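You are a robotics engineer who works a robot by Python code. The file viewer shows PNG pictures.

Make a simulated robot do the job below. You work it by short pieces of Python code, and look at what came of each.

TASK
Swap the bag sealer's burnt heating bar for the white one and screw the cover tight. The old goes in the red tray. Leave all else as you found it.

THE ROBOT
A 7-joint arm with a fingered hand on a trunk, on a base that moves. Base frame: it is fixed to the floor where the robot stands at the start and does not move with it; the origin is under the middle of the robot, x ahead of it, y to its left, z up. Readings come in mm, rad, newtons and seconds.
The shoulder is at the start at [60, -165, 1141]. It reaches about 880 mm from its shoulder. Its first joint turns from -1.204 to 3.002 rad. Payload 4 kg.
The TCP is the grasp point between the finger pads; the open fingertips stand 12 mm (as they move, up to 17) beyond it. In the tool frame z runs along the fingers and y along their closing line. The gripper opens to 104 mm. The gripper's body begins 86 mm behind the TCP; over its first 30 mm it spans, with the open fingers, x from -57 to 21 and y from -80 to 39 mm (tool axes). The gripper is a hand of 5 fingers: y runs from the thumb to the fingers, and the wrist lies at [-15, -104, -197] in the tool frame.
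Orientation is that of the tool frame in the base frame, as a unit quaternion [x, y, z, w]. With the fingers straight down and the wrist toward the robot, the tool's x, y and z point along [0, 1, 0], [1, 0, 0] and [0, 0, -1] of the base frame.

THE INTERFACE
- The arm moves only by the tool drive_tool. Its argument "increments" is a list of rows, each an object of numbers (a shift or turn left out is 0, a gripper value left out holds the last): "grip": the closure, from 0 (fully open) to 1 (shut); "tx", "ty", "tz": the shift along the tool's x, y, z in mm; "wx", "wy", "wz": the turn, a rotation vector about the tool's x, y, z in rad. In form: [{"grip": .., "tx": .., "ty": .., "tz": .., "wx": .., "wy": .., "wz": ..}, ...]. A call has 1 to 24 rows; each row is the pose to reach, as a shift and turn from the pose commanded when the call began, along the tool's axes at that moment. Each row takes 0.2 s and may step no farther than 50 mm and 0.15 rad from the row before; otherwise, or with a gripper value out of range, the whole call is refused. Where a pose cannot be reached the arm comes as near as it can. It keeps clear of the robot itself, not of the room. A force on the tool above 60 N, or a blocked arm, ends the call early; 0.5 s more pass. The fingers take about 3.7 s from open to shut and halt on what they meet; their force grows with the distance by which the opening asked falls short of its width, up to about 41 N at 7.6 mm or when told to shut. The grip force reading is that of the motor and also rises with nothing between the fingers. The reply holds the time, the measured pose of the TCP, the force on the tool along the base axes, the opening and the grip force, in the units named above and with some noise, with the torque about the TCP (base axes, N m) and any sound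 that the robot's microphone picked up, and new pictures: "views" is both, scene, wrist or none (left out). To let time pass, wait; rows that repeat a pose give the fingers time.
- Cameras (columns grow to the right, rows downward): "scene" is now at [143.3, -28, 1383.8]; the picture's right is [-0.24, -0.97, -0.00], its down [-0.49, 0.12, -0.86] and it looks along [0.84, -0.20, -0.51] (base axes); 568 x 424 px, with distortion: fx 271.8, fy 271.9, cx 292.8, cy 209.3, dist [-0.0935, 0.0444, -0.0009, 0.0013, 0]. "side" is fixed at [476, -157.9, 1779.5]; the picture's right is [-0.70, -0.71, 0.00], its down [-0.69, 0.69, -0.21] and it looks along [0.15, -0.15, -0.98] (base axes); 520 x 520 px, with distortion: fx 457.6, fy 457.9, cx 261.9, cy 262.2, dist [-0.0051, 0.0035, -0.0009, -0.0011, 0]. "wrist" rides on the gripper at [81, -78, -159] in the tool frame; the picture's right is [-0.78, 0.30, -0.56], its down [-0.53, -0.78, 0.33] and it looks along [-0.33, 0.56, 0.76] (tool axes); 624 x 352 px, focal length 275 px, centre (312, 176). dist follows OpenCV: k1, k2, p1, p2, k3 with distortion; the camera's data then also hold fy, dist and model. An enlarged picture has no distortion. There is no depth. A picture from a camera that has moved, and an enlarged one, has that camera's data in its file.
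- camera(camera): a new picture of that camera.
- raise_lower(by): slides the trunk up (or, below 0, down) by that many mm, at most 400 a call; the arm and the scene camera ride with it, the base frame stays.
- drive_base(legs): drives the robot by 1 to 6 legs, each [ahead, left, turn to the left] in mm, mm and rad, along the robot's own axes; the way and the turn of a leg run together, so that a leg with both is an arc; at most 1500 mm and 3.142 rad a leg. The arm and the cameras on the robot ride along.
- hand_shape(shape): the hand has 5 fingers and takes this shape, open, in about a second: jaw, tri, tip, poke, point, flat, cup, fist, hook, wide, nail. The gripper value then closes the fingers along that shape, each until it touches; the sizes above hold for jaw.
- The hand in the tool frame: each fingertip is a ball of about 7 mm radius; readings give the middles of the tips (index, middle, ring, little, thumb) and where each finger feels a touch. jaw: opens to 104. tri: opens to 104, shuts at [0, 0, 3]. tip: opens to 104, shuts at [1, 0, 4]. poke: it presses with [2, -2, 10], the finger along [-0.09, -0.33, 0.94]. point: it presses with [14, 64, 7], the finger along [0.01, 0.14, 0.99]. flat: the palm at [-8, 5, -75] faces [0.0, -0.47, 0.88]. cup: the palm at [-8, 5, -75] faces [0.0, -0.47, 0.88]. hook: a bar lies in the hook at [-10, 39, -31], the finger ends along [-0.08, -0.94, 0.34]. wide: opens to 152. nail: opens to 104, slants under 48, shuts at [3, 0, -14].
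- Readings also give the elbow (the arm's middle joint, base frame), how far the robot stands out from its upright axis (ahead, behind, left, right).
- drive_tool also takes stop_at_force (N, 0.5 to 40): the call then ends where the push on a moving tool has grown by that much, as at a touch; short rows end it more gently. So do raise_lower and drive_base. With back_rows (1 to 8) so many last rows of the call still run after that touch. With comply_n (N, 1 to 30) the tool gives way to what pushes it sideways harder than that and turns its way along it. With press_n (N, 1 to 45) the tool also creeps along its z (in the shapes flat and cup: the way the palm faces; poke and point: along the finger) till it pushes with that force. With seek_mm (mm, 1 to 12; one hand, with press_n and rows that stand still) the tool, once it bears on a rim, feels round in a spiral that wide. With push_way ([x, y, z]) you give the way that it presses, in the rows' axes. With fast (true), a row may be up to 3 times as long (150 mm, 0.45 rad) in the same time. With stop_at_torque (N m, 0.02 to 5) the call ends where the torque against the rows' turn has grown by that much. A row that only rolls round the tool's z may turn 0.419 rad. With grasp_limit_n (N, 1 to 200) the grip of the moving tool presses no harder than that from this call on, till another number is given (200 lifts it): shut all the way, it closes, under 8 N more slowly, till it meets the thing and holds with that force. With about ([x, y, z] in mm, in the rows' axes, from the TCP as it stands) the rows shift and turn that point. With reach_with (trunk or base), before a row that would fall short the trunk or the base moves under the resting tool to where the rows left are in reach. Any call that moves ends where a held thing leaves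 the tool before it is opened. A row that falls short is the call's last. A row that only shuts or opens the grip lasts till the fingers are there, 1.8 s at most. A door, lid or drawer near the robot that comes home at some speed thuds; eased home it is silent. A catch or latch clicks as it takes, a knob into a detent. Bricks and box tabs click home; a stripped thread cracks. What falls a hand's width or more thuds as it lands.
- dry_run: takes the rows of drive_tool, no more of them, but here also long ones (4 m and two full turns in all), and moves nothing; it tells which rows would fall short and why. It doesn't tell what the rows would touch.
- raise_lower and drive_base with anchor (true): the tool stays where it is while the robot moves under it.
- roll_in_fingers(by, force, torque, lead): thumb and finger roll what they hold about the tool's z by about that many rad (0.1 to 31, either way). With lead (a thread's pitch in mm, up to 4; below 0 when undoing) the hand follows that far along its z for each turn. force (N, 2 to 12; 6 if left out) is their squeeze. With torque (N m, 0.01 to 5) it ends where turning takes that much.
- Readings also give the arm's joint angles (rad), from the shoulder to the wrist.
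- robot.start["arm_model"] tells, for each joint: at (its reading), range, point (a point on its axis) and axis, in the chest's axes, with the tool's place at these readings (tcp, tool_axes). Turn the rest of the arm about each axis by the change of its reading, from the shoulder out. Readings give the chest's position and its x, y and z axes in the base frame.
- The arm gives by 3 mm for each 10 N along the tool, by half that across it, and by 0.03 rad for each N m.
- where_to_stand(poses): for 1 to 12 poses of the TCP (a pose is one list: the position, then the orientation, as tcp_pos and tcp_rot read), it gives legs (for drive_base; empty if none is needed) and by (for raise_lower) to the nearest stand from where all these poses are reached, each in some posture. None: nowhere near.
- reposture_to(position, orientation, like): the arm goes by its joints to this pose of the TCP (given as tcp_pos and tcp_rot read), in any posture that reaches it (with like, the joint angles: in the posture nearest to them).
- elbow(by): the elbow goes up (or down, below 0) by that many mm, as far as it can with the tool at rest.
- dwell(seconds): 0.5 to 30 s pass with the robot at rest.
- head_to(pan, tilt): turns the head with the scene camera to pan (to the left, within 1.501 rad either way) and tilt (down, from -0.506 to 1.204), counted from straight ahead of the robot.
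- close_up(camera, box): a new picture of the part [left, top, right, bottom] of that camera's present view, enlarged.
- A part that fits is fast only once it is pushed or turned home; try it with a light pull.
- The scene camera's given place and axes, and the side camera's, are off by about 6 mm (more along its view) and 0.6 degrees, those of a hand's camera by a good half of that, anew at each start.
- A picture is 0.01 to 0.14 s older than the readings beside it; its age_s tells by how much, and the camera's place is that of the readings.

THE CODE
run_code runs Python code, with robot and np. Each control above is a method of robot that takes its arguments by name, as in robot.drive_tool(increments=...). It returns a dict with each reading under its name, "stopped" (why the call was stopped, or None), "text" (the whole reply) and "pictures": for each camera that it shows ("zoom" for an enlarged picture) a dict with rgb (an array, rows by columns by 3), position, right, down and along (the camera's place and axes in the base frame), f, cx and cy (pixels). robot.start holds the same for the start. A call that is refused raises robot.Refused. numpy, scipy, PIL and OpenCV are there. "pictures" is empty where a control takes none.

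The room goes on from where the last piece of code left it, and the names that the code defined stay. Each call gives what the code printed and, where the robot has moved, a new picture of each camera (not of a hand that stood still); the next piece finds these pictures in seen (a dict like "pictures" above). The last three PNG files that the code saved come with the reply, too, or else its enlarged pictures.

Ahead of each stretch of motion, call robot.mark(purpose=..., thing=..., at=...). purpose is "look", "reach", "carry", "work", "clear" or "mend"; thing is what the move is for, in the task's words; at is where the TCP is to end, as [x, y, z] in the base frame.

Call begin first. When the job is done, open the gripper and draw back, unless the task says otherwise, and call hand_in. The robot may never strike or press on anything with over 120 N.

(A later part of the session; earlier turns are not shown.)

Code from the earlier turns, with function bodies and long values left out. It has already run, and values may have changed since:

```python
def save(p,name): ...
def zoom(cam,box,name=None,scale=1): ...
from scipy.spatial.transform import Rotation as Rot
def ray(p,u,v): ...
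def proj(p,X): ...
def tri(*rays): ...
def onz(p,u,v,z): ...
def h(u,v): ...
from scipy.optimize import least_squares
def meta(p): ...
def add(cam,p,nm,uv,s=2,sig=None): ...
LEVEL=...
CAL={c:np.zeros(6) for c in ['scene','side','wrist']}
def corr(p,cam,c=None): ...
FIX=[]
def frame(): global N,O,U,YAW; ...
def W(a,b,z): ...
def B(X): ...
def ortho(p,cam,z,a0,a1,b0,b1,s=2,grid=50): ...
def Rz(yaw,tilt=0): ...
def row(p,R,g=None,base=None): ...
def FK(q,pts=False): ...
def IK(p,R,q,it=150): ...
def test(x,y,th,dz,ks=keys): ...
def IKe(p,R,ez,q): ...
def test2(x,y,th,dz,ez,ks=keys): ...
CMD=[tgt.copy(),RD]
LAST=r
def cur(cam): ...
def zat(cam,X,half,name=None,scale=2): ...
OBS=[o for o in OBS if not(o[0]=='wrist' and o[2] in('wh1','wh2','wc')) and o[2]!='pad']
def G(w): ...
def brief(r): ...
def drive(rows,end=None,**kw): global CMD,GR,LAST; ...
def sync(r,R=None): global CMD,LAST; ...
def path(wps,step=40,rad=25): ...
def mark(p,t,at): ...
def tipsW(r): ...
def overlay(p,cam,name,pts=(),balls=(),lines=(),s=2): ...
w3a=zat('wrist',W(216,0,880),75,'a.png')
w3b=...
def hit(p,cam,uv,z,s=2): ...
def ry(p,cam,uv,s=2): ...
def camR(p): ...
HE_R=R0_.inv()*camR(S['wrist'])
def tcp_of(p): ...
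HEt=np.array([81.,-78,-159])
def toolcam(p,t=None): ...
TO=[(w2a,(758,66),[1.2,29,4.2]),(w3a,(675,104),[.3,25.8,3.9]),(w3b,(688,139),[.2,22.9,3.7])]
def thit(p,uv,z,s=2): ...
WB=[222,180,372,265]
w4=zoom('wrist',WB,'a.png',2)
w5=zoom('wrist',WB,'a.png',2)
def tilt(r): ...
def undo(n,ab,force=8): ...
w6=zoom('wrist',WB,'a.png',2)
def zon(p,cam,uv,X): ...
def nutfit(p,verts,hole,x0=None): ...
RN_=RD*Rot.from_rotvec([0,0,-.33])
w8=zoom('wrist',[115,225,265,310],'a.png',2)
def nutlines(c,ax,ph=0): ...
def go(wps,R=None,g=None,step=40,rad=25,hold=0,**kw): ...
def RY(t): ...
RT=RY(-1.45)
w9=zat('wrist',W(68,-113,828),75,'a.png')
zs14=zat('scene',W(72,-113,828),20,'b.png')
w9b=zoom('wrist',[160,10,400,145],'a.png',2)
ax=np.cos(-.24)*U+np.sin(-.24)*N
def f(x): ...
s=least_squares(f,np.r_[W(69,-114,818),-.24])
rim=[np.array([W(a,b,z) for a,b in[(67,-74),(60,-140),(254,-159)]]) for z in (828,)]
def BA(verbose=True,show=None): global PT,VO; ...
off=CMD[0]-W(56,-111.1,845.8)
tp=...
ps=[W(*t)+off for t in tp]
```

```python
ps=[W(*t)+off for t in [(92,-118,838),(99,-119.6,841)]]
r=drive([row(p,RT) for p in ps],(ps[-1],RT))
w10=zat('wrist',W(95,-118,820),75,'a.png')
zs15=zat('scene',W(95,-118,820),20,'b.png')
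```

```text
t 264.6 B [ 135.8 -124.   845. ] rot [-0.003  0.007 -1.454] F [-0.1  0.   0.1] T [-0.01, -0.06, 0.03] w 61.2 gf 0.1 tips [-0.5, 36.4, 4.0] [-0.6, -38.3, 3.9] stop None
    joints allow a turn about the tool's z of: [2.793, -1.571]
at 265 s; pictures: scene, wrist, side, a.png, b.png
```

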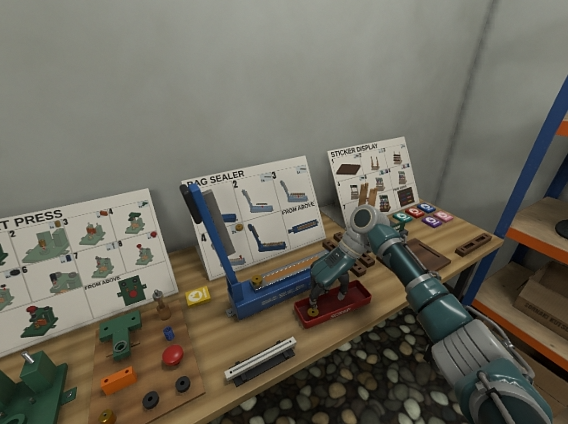

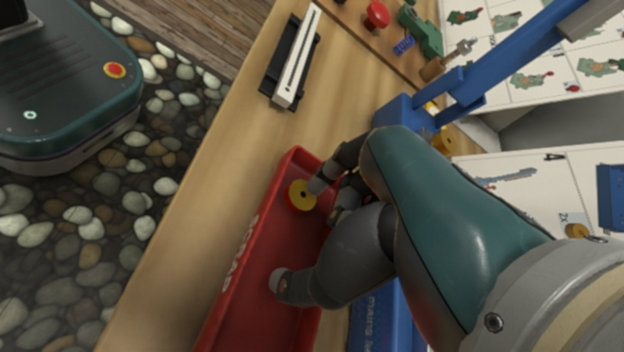

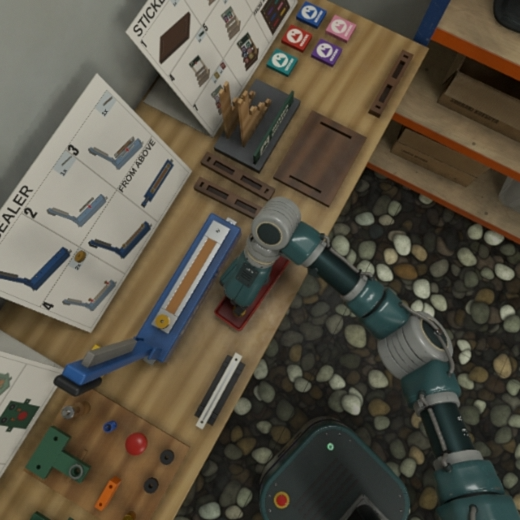

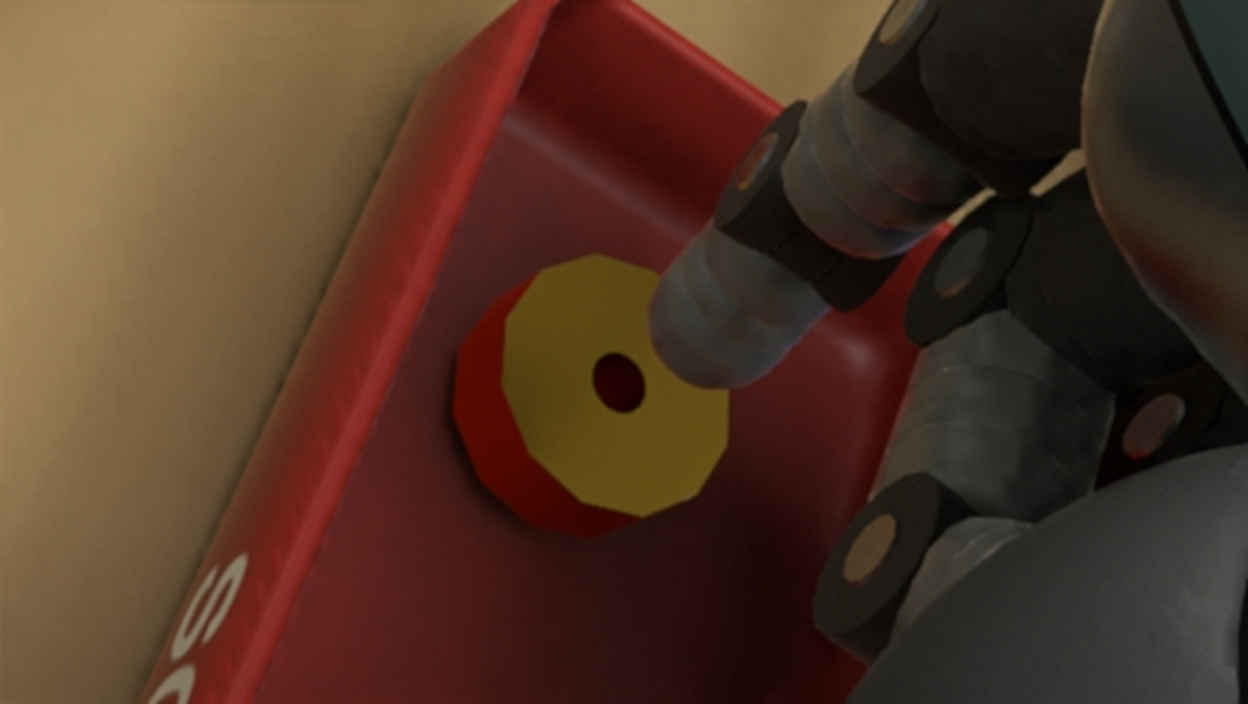

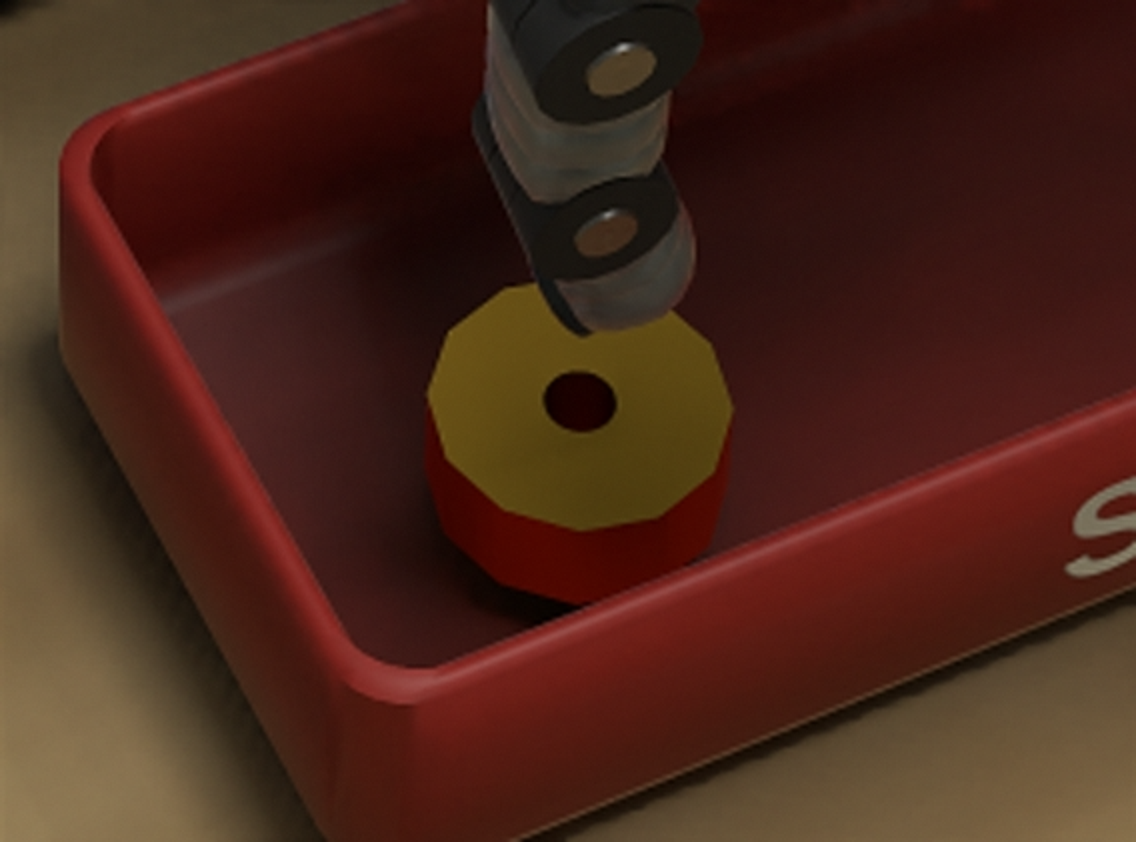

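```python
X,e=tri(ry(w10,'wrist',(618,382)),ry(zs15,'scene',(580,401)));n0=B(X);print(n0,e)
ps=[W(n0[0]-4,n0[1],z)+off for z in (834,829,827,826,825,824,823,822)]
mark('mend','slide the dropped thumb nut away from the tray wall',ps[-1]+21*U)
r=drive([row(p,RT) for p in ps],(ps[-1],RT),stop_at_force=1.3)
w10=zat('wrist',W(95,-118,820),75,'a.png')
zs15=zat('scene',W(95,-118,820),20,'b.png')
```

```text
[  97.632 -116.877  818.853] [0.39, 0.39]
t 266.5 B [ 129.9 -120.4  831.1] rot [-0.004  0.009 -1.454] F [ 0.7 -0.5  2.6] T [0.12, 0.03, -0.01] w 64.0 gf 0.1 tips [-0.5, 36.4, 4.0] [-0.6, -38.3, 3.9] stop stopped in row 6: the force on the tool changed by as much as was asked; the commanded pose now lies on the row's line, as far along as the tool got
    touch: [[2.6, 40.8, 12.4], -, -, -, -]
    joints allow a turn about the tool's z of: [2.793, -1.571]
    stopped in row 6: the force on the tool changed by as much as was asked; the commanded pose now lies on the row's line, as far along as the tool got
at 267 s; pictures: scene, wrist, side, a.png, b.png
```

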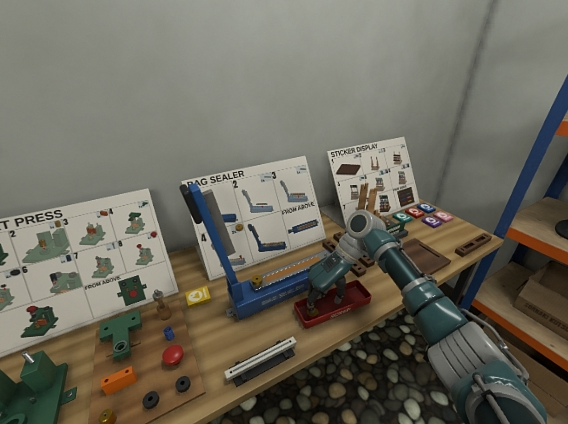

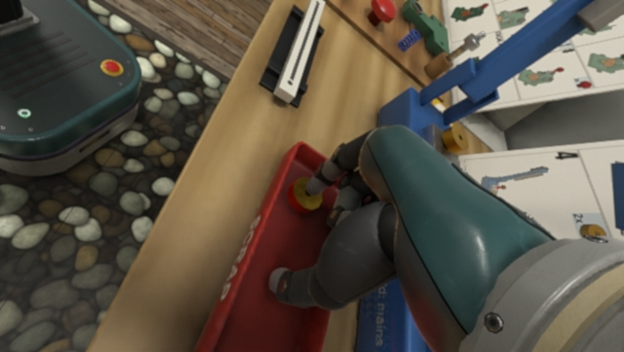

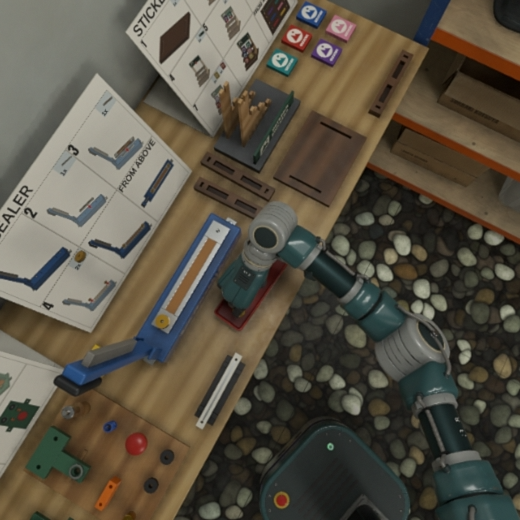

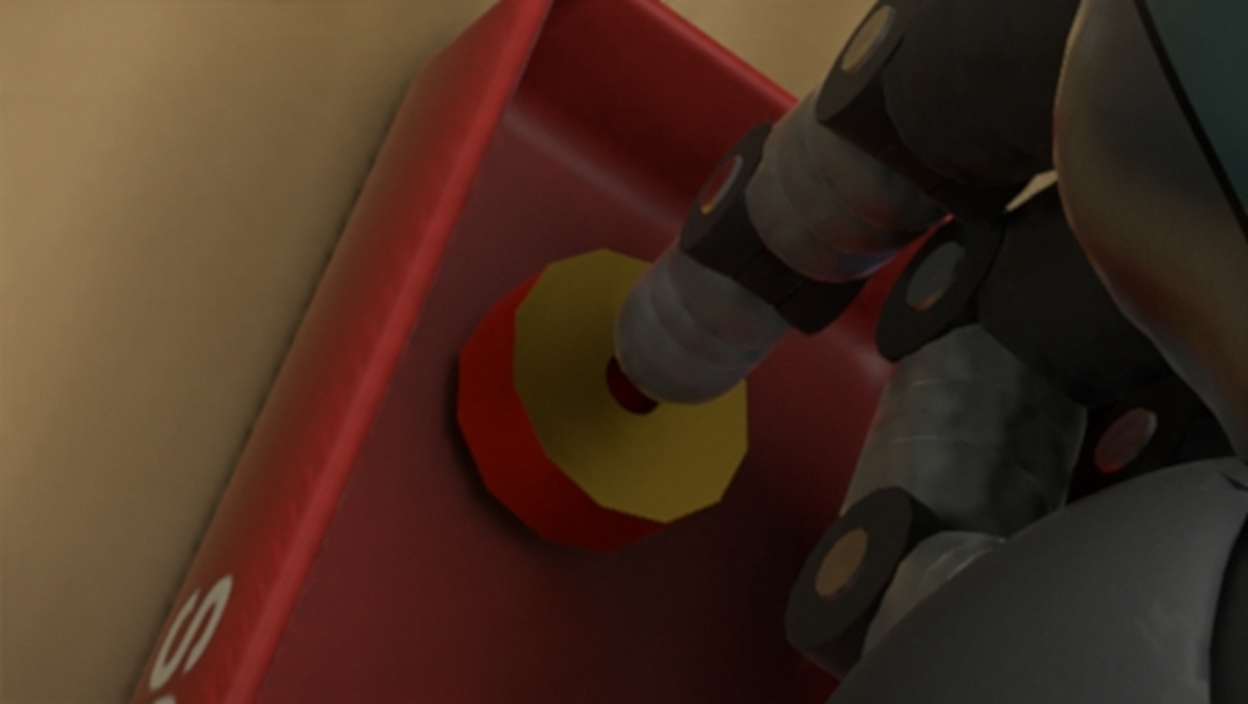

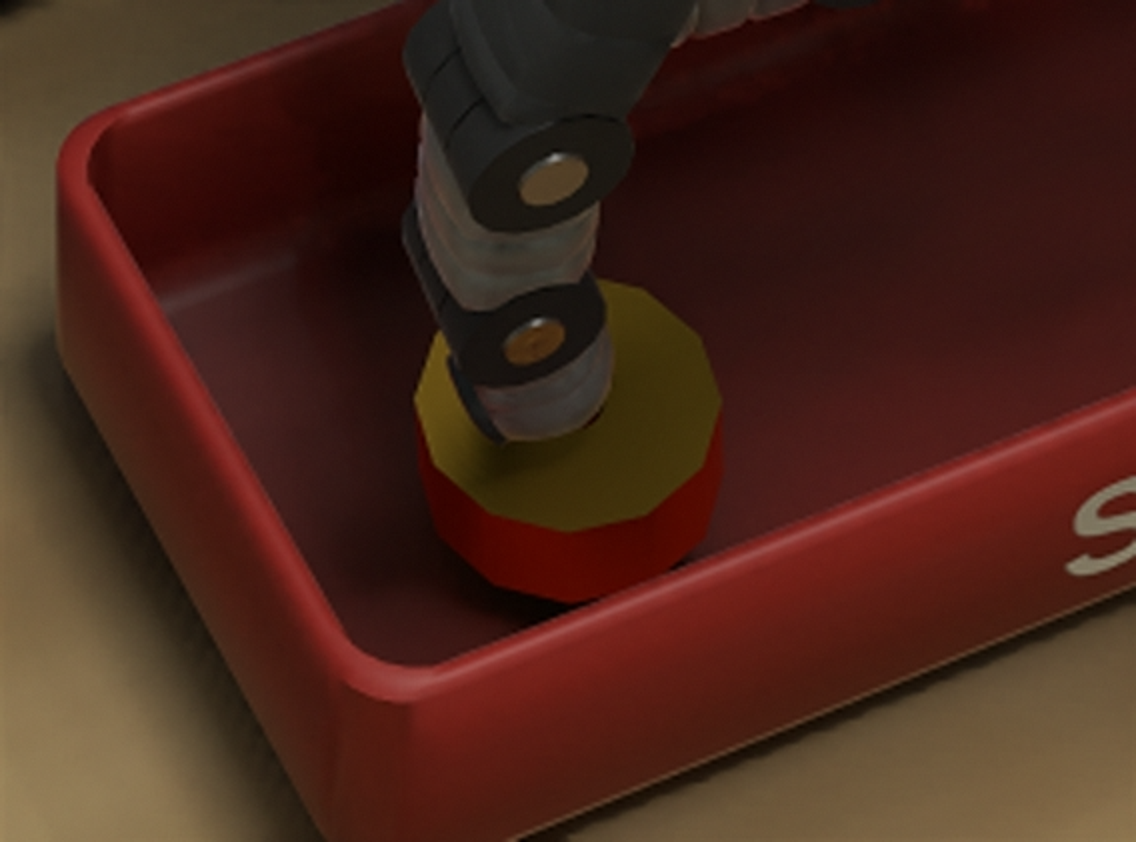

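```python
r=go([CMD[0]+20*U+2*N],RT,step=4,stop_at_force=6)
w10=zat('wrist',W(110,-116,820),75,'a.png')
zs15=zat('scene',W(95,-118,820),20,'b.png')
```

```text
t 268.3 B [ 151.3 -118.3  831.4] rot [-0.004  0.009 -1.452] F [-0.6 -0.8  2.7] T [0.1, 0.03, 0.01] w 63.9 gf 0.2 tips [-0.4, 37.2, 4.0] [-0.6, -38.3, 3.9] stop None
    touch: [[4.2, 41.2, 11.5], -, -, -, -]
    joints allow a turn about the tool's z of: [2.967, -1.396]
at 268 s; pictures: scene, wrist, side, a.png, b.png
```

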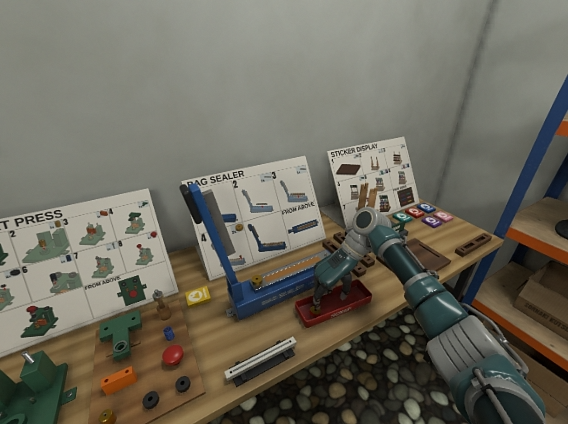

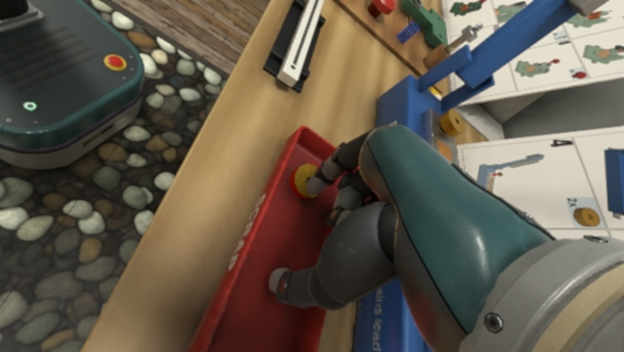

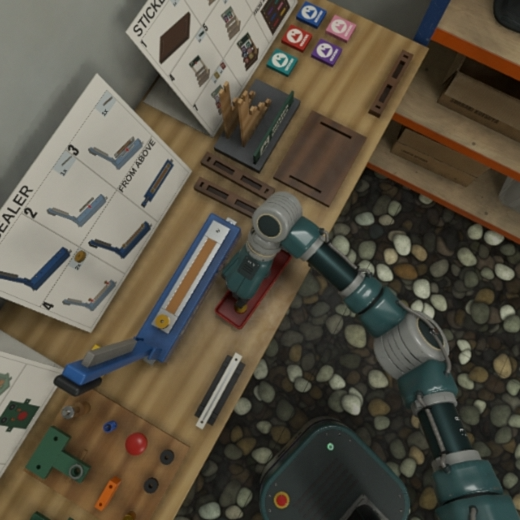

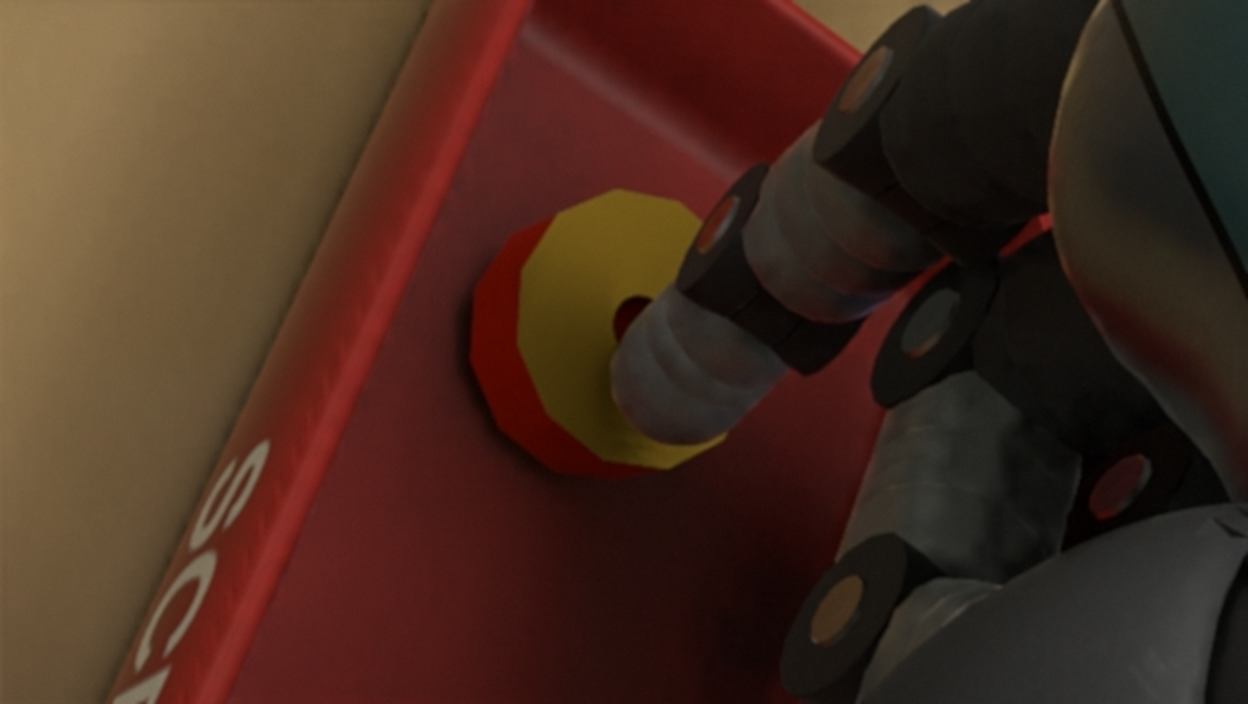

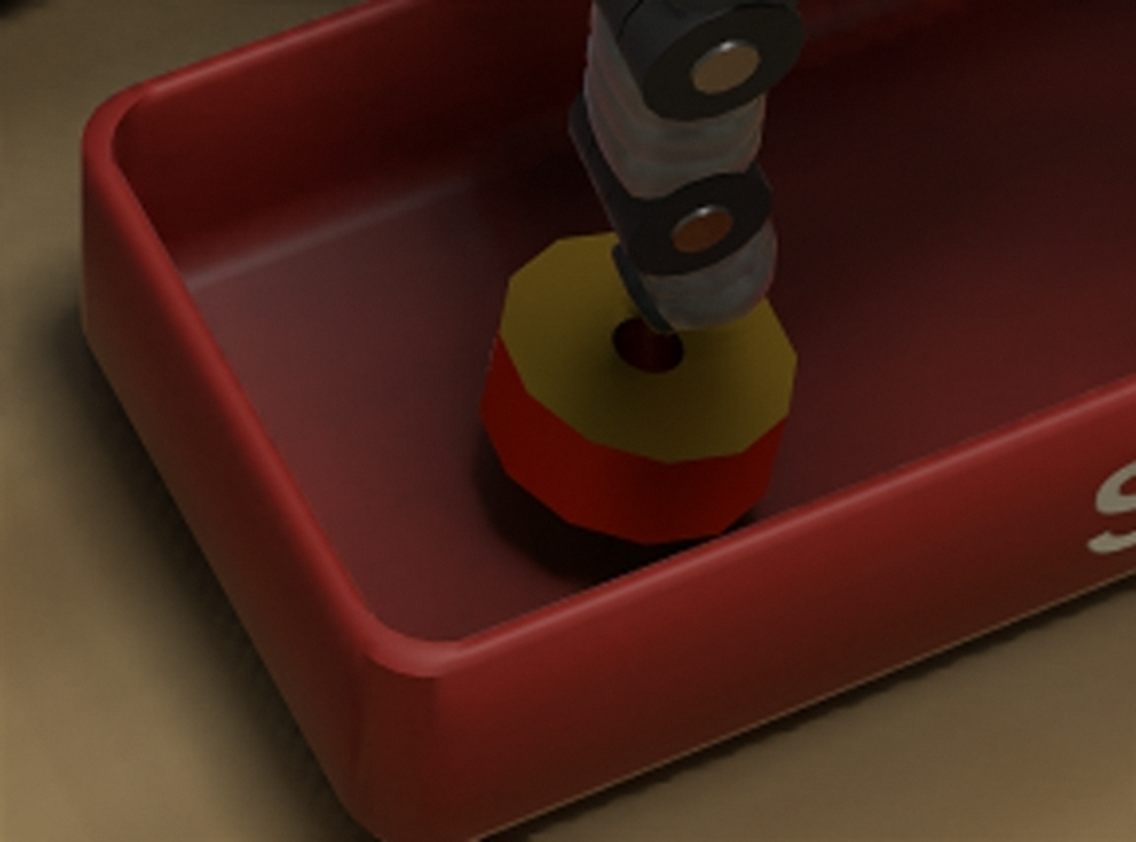

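```python
c0=CMD[0].copy()
ps=[c0+[0,0,1.5],c0+[0,0,4]-2*U,c0+[0,0,8]-8*U,c0+[0,0,10]-18*U,c0+[0,0,10]-28*U,c0+[0,0,10]-33*U]
r=drive([row(p,RT) for p in ps],(ps[-1],RT))
w10=zat('wrist',W(92,-116,820),75,'a.png')
zs15=zat('scene',W(95,-118,820),20,'b.png')
```

```text
t 270.0 B [ 116.2 -118.   839.2] rot [-0.003  0.007 -1.452] F [0.5 0.1 0.6] T [-0.02, 0.03, 0.01] w 62.6 gf 0.1 tips [-0.2, 36.4, 4.0] [-0.6, -38.3, 3.9] stop None
    joints allow a turn about the tool's z of: [2.793, -1.571]
at 270 s; pictures: scene, wrist, side, a.png, b.png
```

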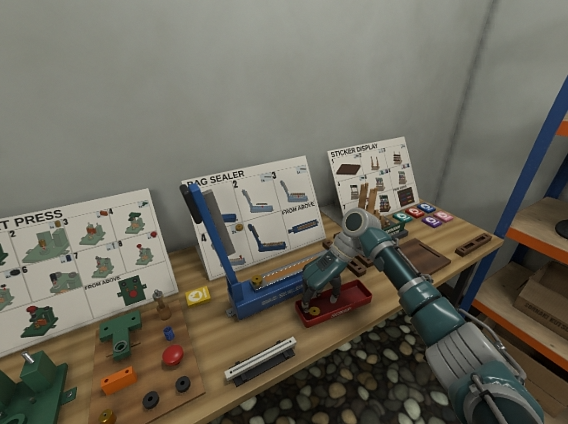

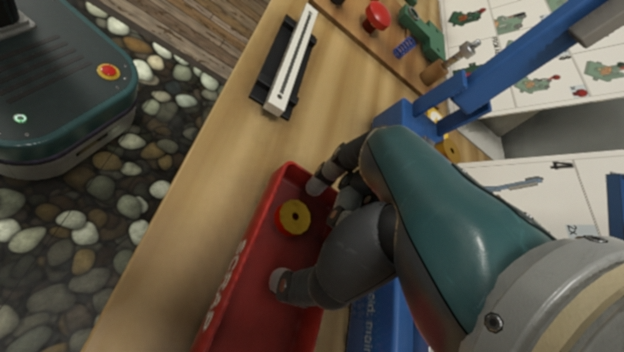

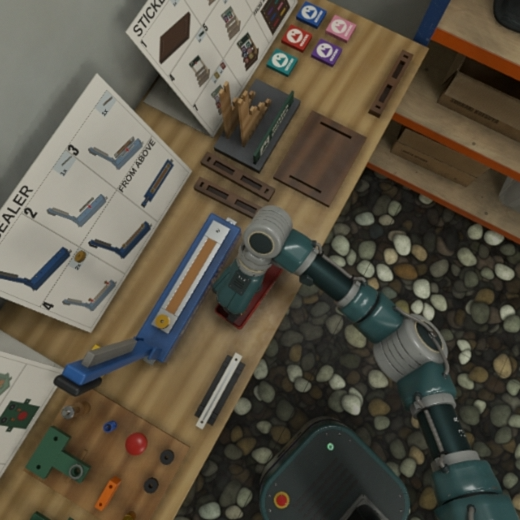

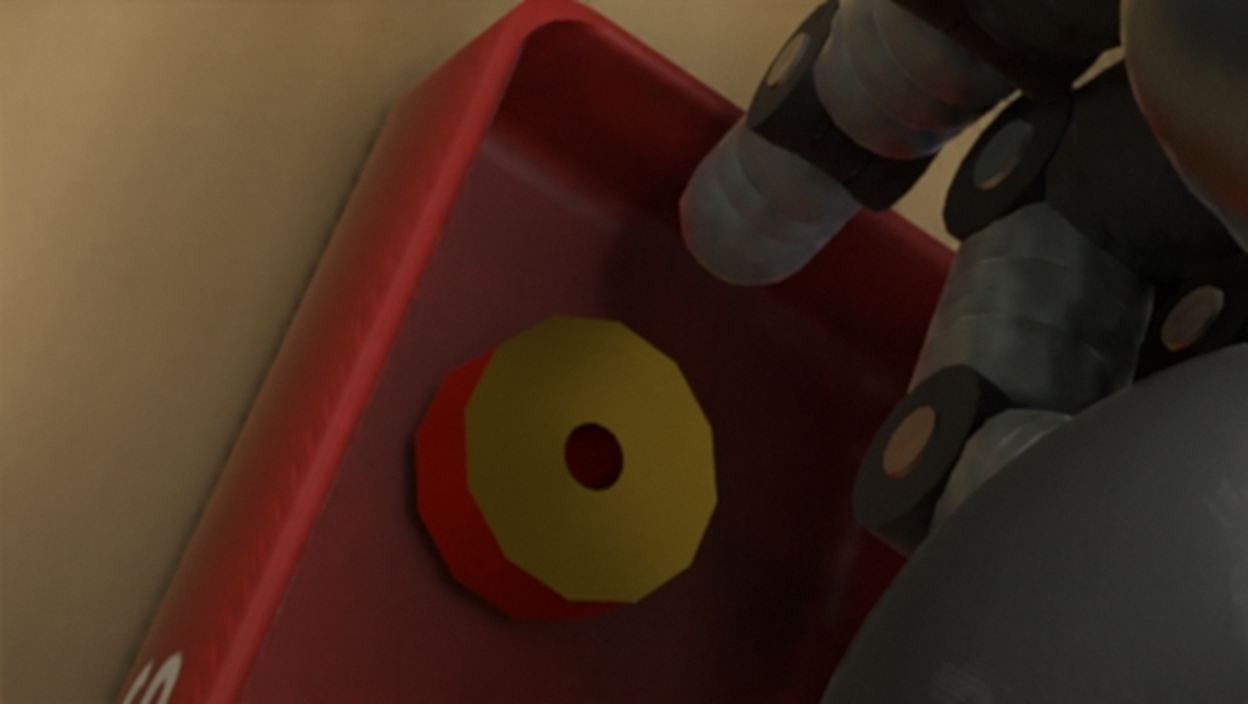

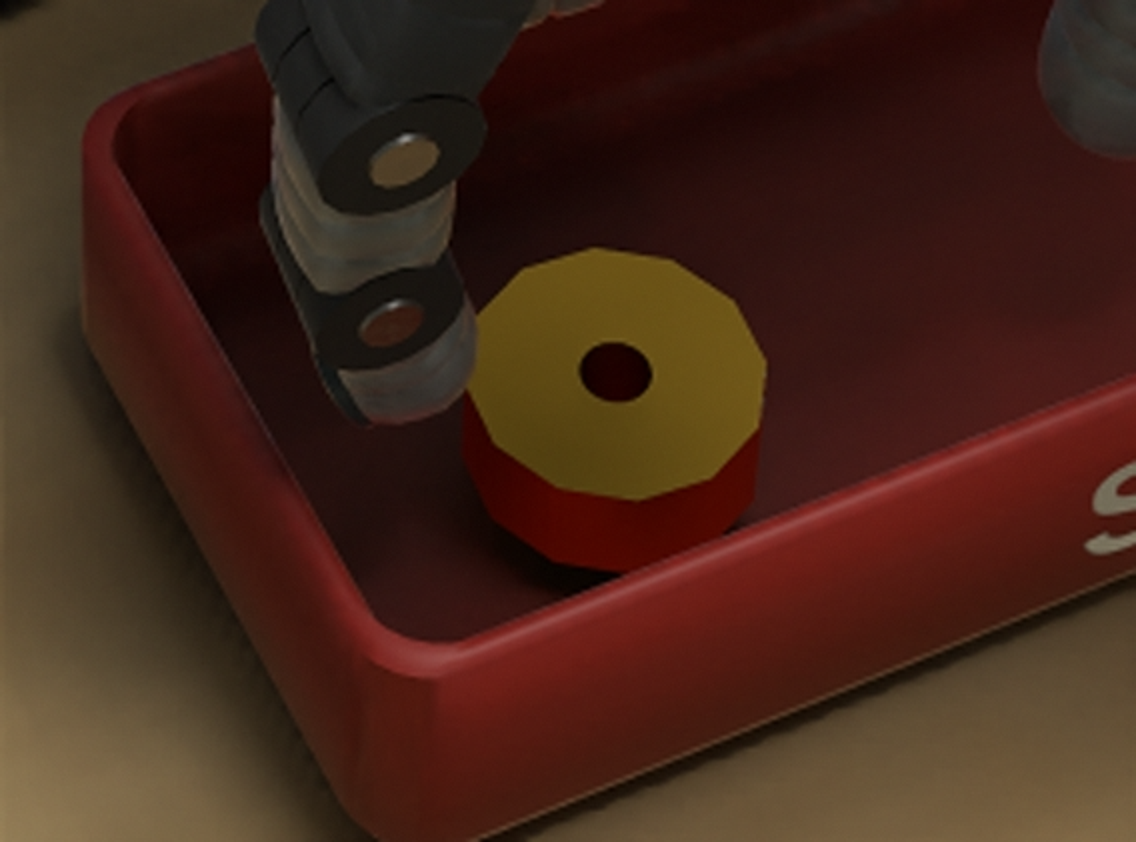

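```python
X,e=tri(ry(w10,'wrist',(594,457)),ry(zs15,'scene',(616,372)));n0=B(X);print(n0,e)
print('tip',B(tri(ry(w10,'wrist',(751,214)),ry(zs15,'scene',(398,346)))[0]))
print('DIP',B(tri(ry(w10,'wrist',(787,60)),ry(zs15,'scene',(391,324)))[0]))
print('inner rim',[hit(zs15,'scene',uv,827.5).round(1) for uv in[(122,185),(245,395),(368,608),(480,636),(1130,378)]])
```

```text
[ 102.409 -115.444  818.551] [0.24, 0.24]
tip [  79.827 -112.979  833.482]
DIP [  73.436 -121.315  849.066]
inner rim [array([ 70.1, -80.5, 827.5]), array([  67.8, -106.3,  827.5]), array([  65.4, -130.7,  827.5]), array([  72.3, -138.1,  827.5]), array([ 137.9, -144.9,  827.5])]
at 270 s; pictures: none, as the robot has not moved
```

```python
off=CMD[0]-W(79.8,-113.2,834.5)
tp=[(80.3,-113.2,829),(80.7,-113.2,824),(80.9,-113.2,820),(81.3,-113.2,817),(83,-113.4,815.3),(86,-113.7,814.6),(90,-114.1,814.5),(93,-114.4,814.5),(95,-114.6,814.5)]
ps=[W(*t)+off for t in tp]
mark('mend','push the dropped thumb nut clear of the tray wall',ps[-1])
r=drive([row(p,RT) for p in ps],(ps[-1],RT),stop_at_force=3)
w10=zat('wrist',W(112,-116,818),75,'a.png')
zs15=zat('scene',W(110,-118,820),24,'b.png')
```

```text
t 272.2 B [ 133.1 -119.5  820. ] rot [-0.001  0.009 -1.452] F [-0.6  0.6 -0.1] T [0.01, 0.03, -0.05] w 62.5 gf 0.0 tips [-0.2, 36.4, 4.0] [-0.6, -38.3, 3.9] stop None
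    joints allow a turn about the tool's z of: [5.061, -1.571]
at 272 s; pictures: scene, wrist, side, a.png, b.png
```

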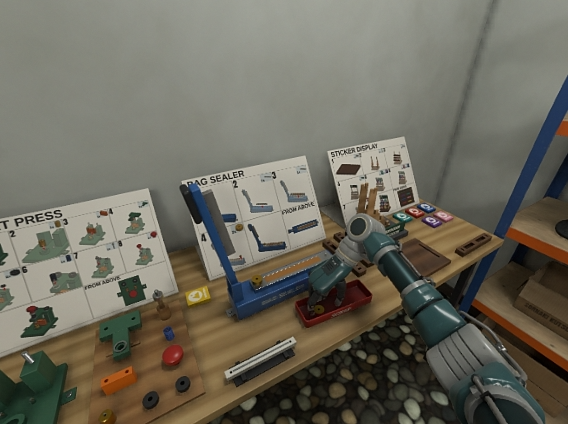

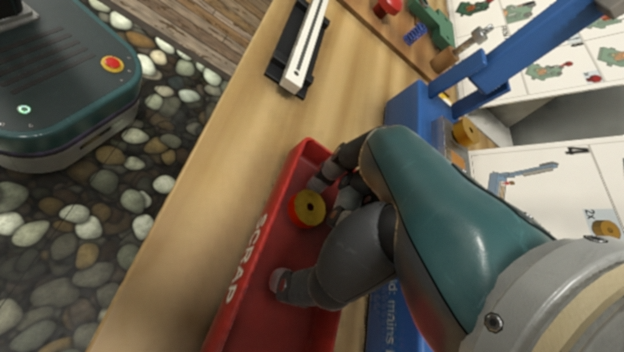

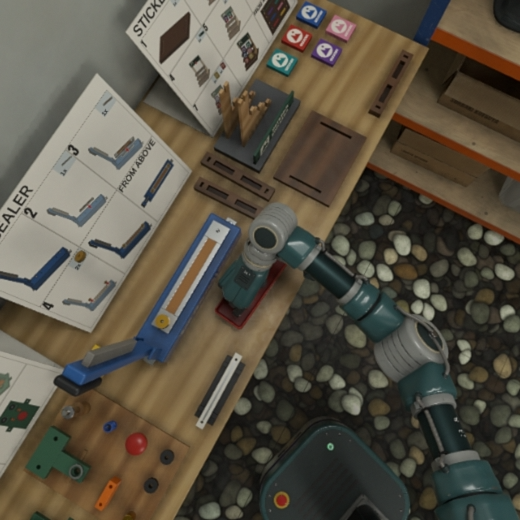

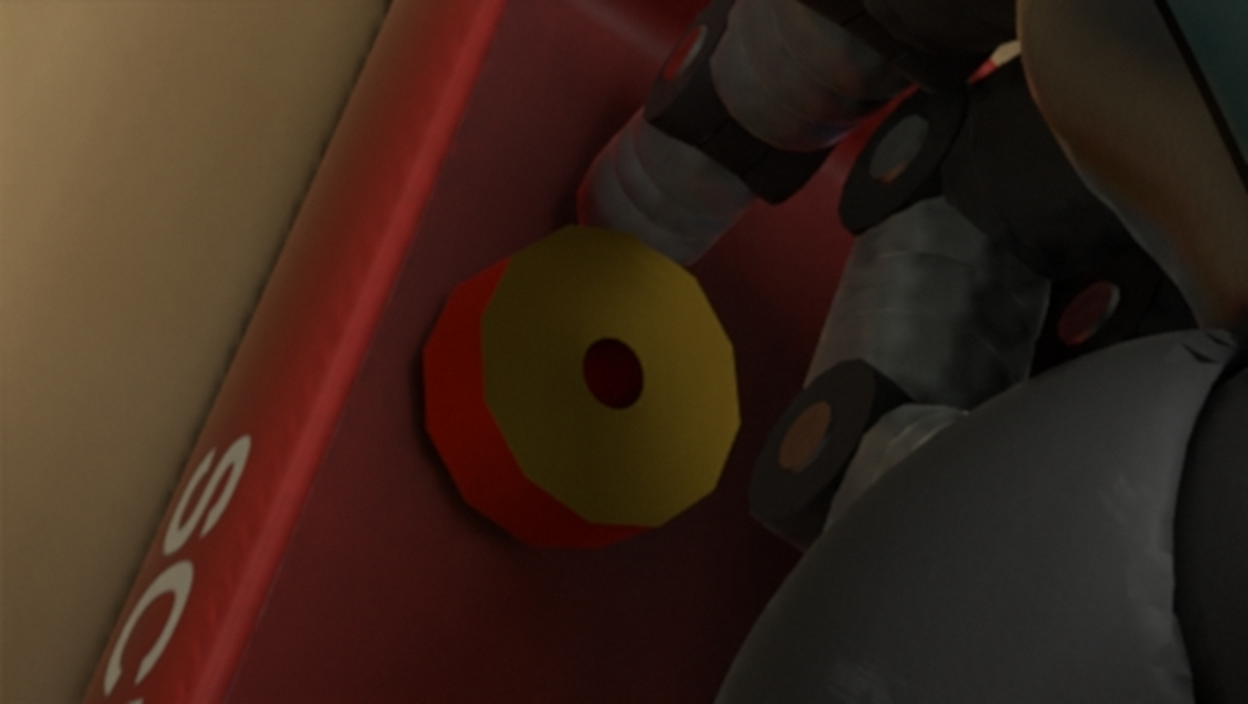

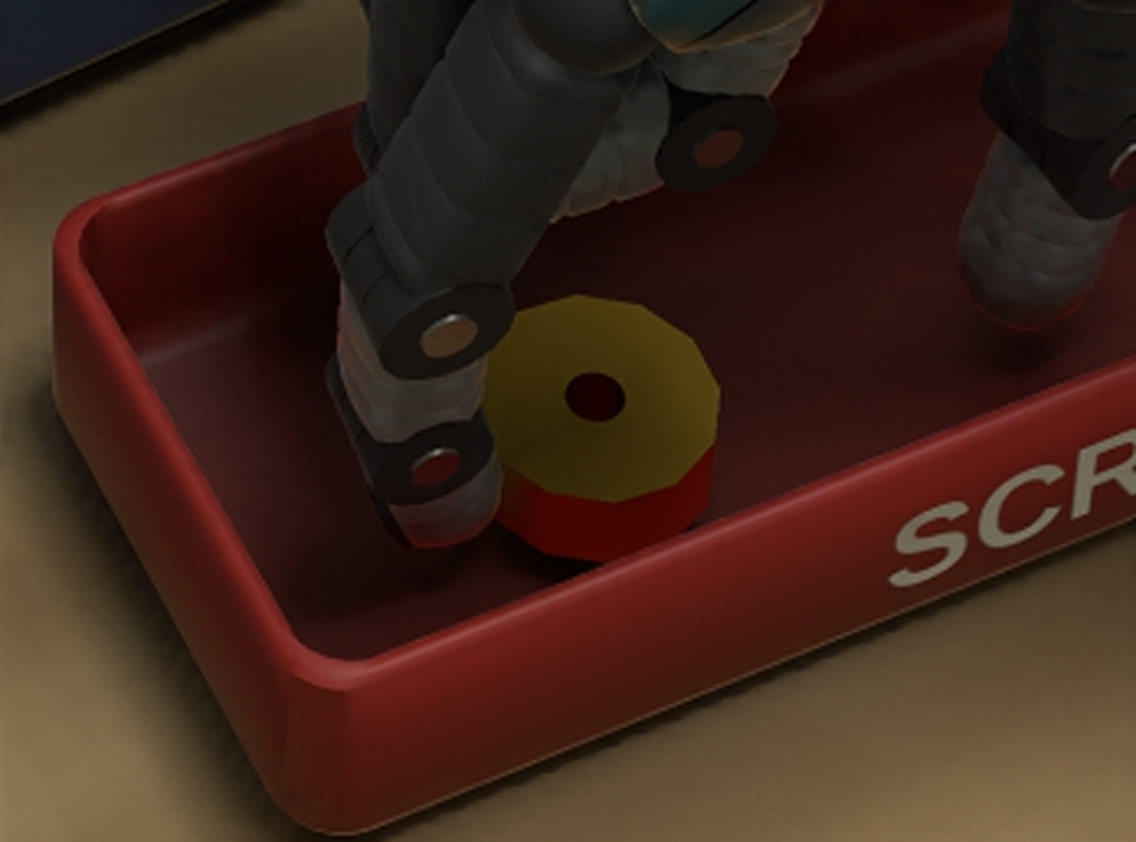

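```python
HER=Rot.from_rotvec([-.001,.002,-.001])*HE_R*Rot.from_rotvec(CAL['wrist'][3:])
TO+=[(w9,(752,196),[-.3,36.4,4.0]),(w4,(725,176),[.2,22.9,3.7]),(w5,(726,173),[-.5,23.8,4.4])]
t0=HEt+HER.apply(CAL['wrist'][:3])
s=least_squares(lambda t:np.r_[np.concatenate([(proj(toolcam(p,t),X)[0]-h(*uv))/5.5/.5 for p,uv,X in TO]),(t-t0)/1],t0);HET=s.x;print(t0,HET,s.fun)
def totool(p,X):
    q=corr(p,'wrist');return HET+HER.apply(camR(q).inv().apply(X-q['position']))
X,e=tri(ry(w10,'wrist',(613,373)),ry(zs15,'scene',(595,397)));print(B(X),e,totool(w10,X))
print(nutfit(w10,[(568,225),(633,236),(695,278),(734,346),(741,422),(715,490),(659,528),(587,522),(522,476),(483,404),(481,322),(511,257)],(613,373)))
print(B(CMD[0]))
```

```text
[  79.471  -76.754 -162.882] [  79.19   -77.814 -162.312] [-2.199 -0.702 -0.43  -0.659  0.416  0.453  0.246  0.972  0.542  0.206  1.204  0.338 -0.281 -1.06   0.57 ]
[ 114.761 -116.925  818.867] [0.21, 0.21] [-0.383 17.158  0.088]
(array([-0.707, 17.56 ,  1.049, -0.003, -0.027]), np.float64(0.23846402841326153))
[ 132.093 -119.751  821.1  ]
at 272 s; pictures: none, as the robot has not moved
```

```python
pe=CMD[0]+RT.apply([-0.2,17.3,1.6]);c0=CMD[0].copy()
mark('mend','pick the thumb nut out of the tray',pe)
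rows=[row(c0+(pe-c0)*k,RT,G(w)) for k,w in [(0.05,55),(.15,50),(.3,45),(.45,40),(.62,36),(.8,32),(.95,32),(1,32)]]+[row(pe,RT,1.0)]*3
r=drive(rows,(pe,RT),grasp_limit_n=6)
w11=zoom('wrist',WB,'a.png',2)
zs15=zat('scene',W(110,-118,820),24,'b.png')
```

```text
t 276.4 B [ 116.5 -117.5  817.6] rot [-0.001  0.009 -1.452] F [-1.4 -0.2 -0.2] T [-0.01, -0.01, 0.01] w 23.2 gf 6.5 tips [0.1, 17.0, 4.4] [0.3, -19.0, 2.8] stop None
    mean force: [0.29, -0.21, -0.14]
    touch: [[-0.6, 12.5, 4.8], -, -, -, [1.1, -12.7, 3.3]]
    joints allow a turn about the tool's z of: [5.061, -1.571]
at 276 s; pictures: scene, wrist, side, a.png, b.png
```

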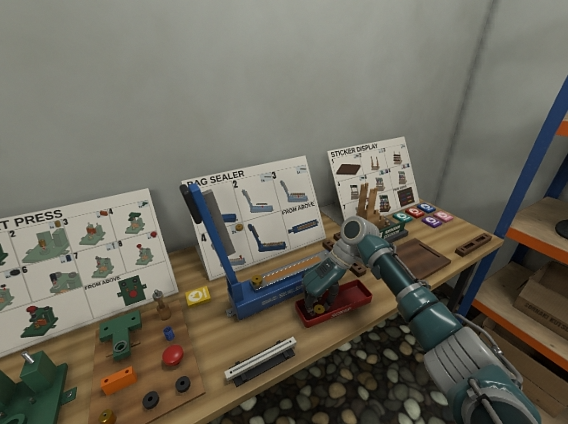

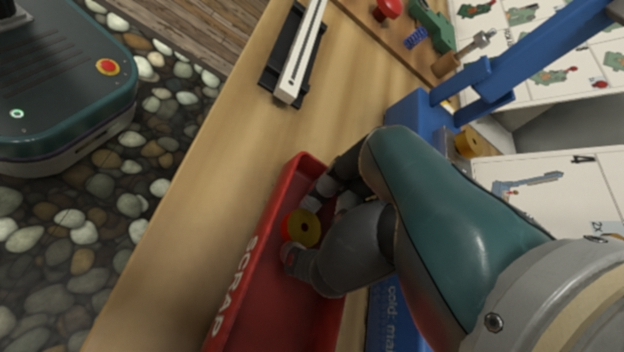

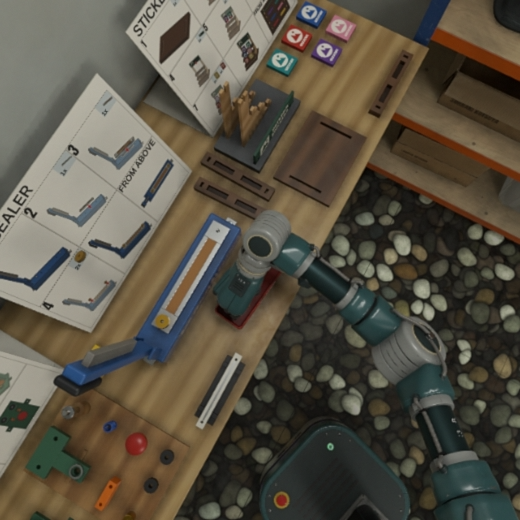

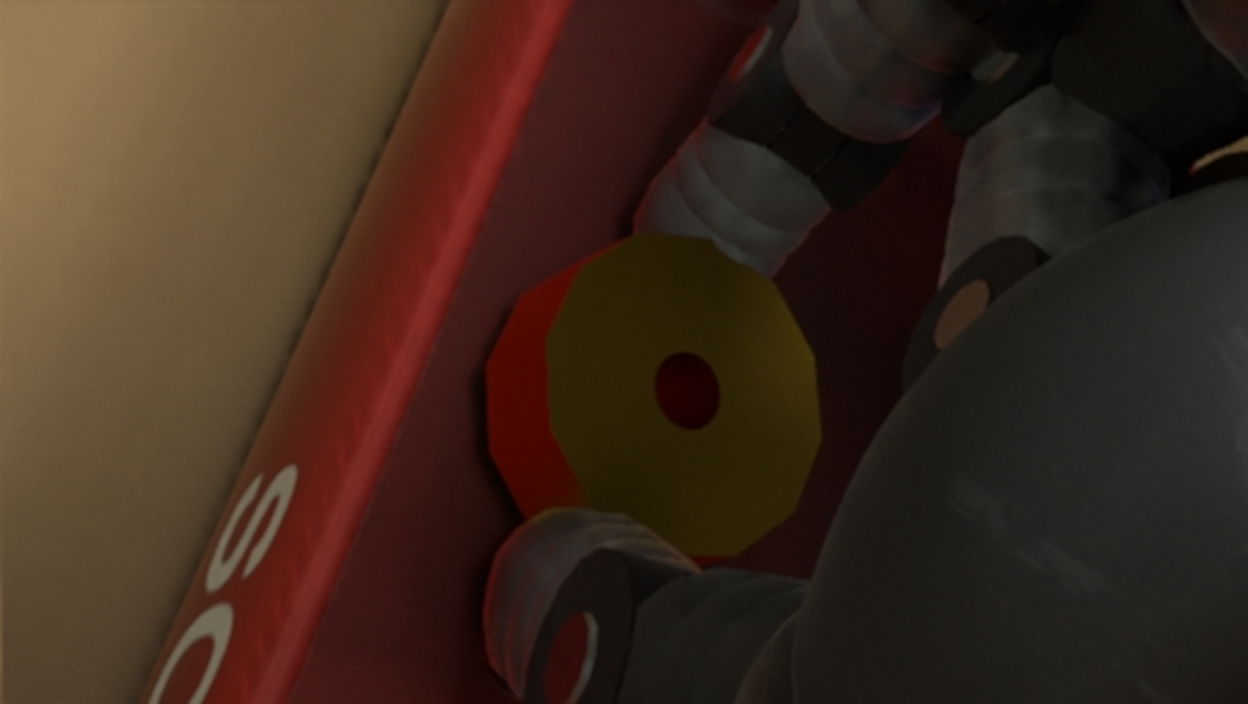

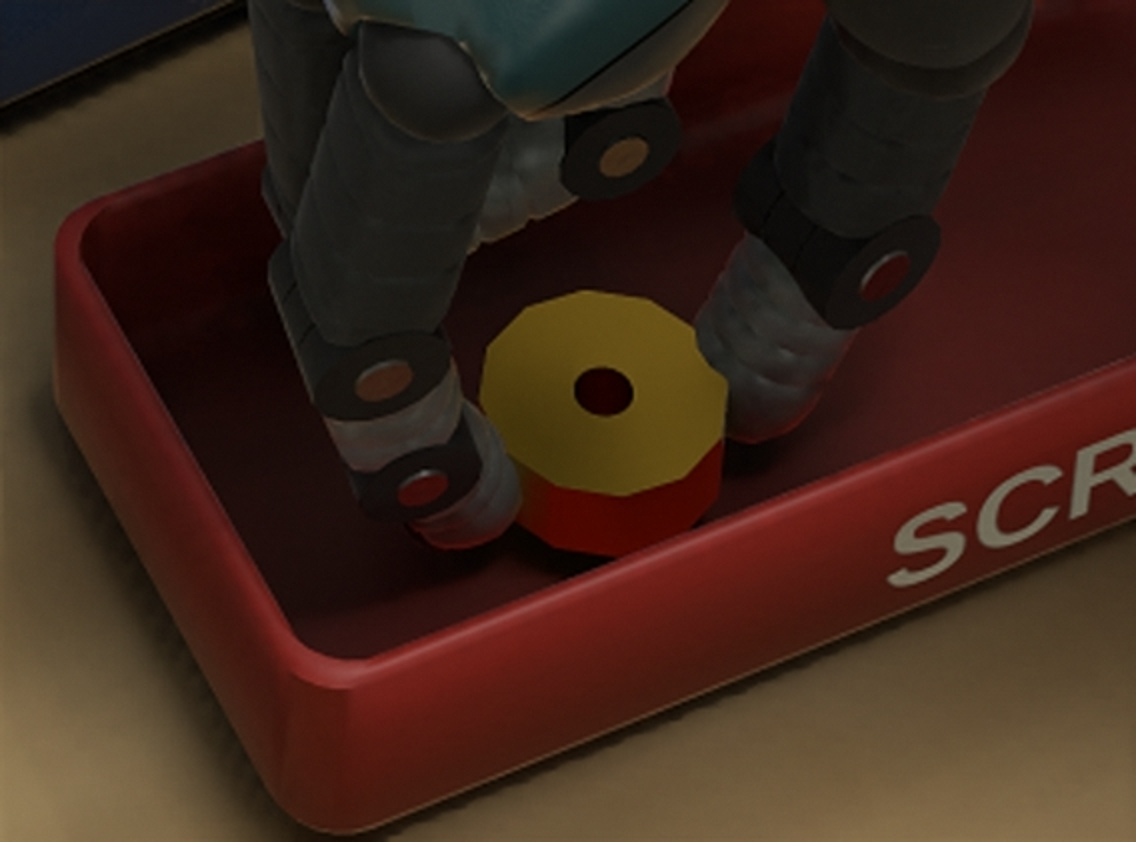

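```python
PARK_R=(12,-97)
mark('mend','right thumb nut from the tray to the bench',W(*PARK_R,814))
b0=B(CMD[0]);c0=CMD[0].copy();print(b0)
ps,e=path([W(b0[0],b0[1],862),W(*PARK_R,862),W(*PARK_R,822)],step=11,rad=18)
k=np.clip((e-.15)/.65,0,1)
rows=[row(p,RY(-1.45+kk*(1.45-.33))) for p,kk in zip(ps,k)];print(len(rows),np.diff(k).max()*1.12)
r=drive(rows,(ps[-1],RN_),grasp_limit_n=6)
w12=zoom('wrist',WB,'a.png',2)
zs16=zat('scene',W(*PARK_R,815),24,'b.png')
```

```text
[ 114.943 -117.468  819.5  ]
22 0.105507715425071
t 281.2 B [ 12.3 -96.9 820.1] rot [ 0.004 -0.001 -0.336] F [-0.6 -0.6 -0.4] T [0.01, 0.01, -0.02] w 22.3 gf 6.4 tips [0.1, 17.0, 4.4] [-0.2, -18.5, 2.7] stop None
    touch: [[-0.5, 11.9, 4.1], -, -, -, [0.4, -14.2, 3.0]]
    joints allow a turn about the tool's z of: [2.094, -2.967]
at 281 s; pictures: scene, wrist, side, a.png, b.png
```

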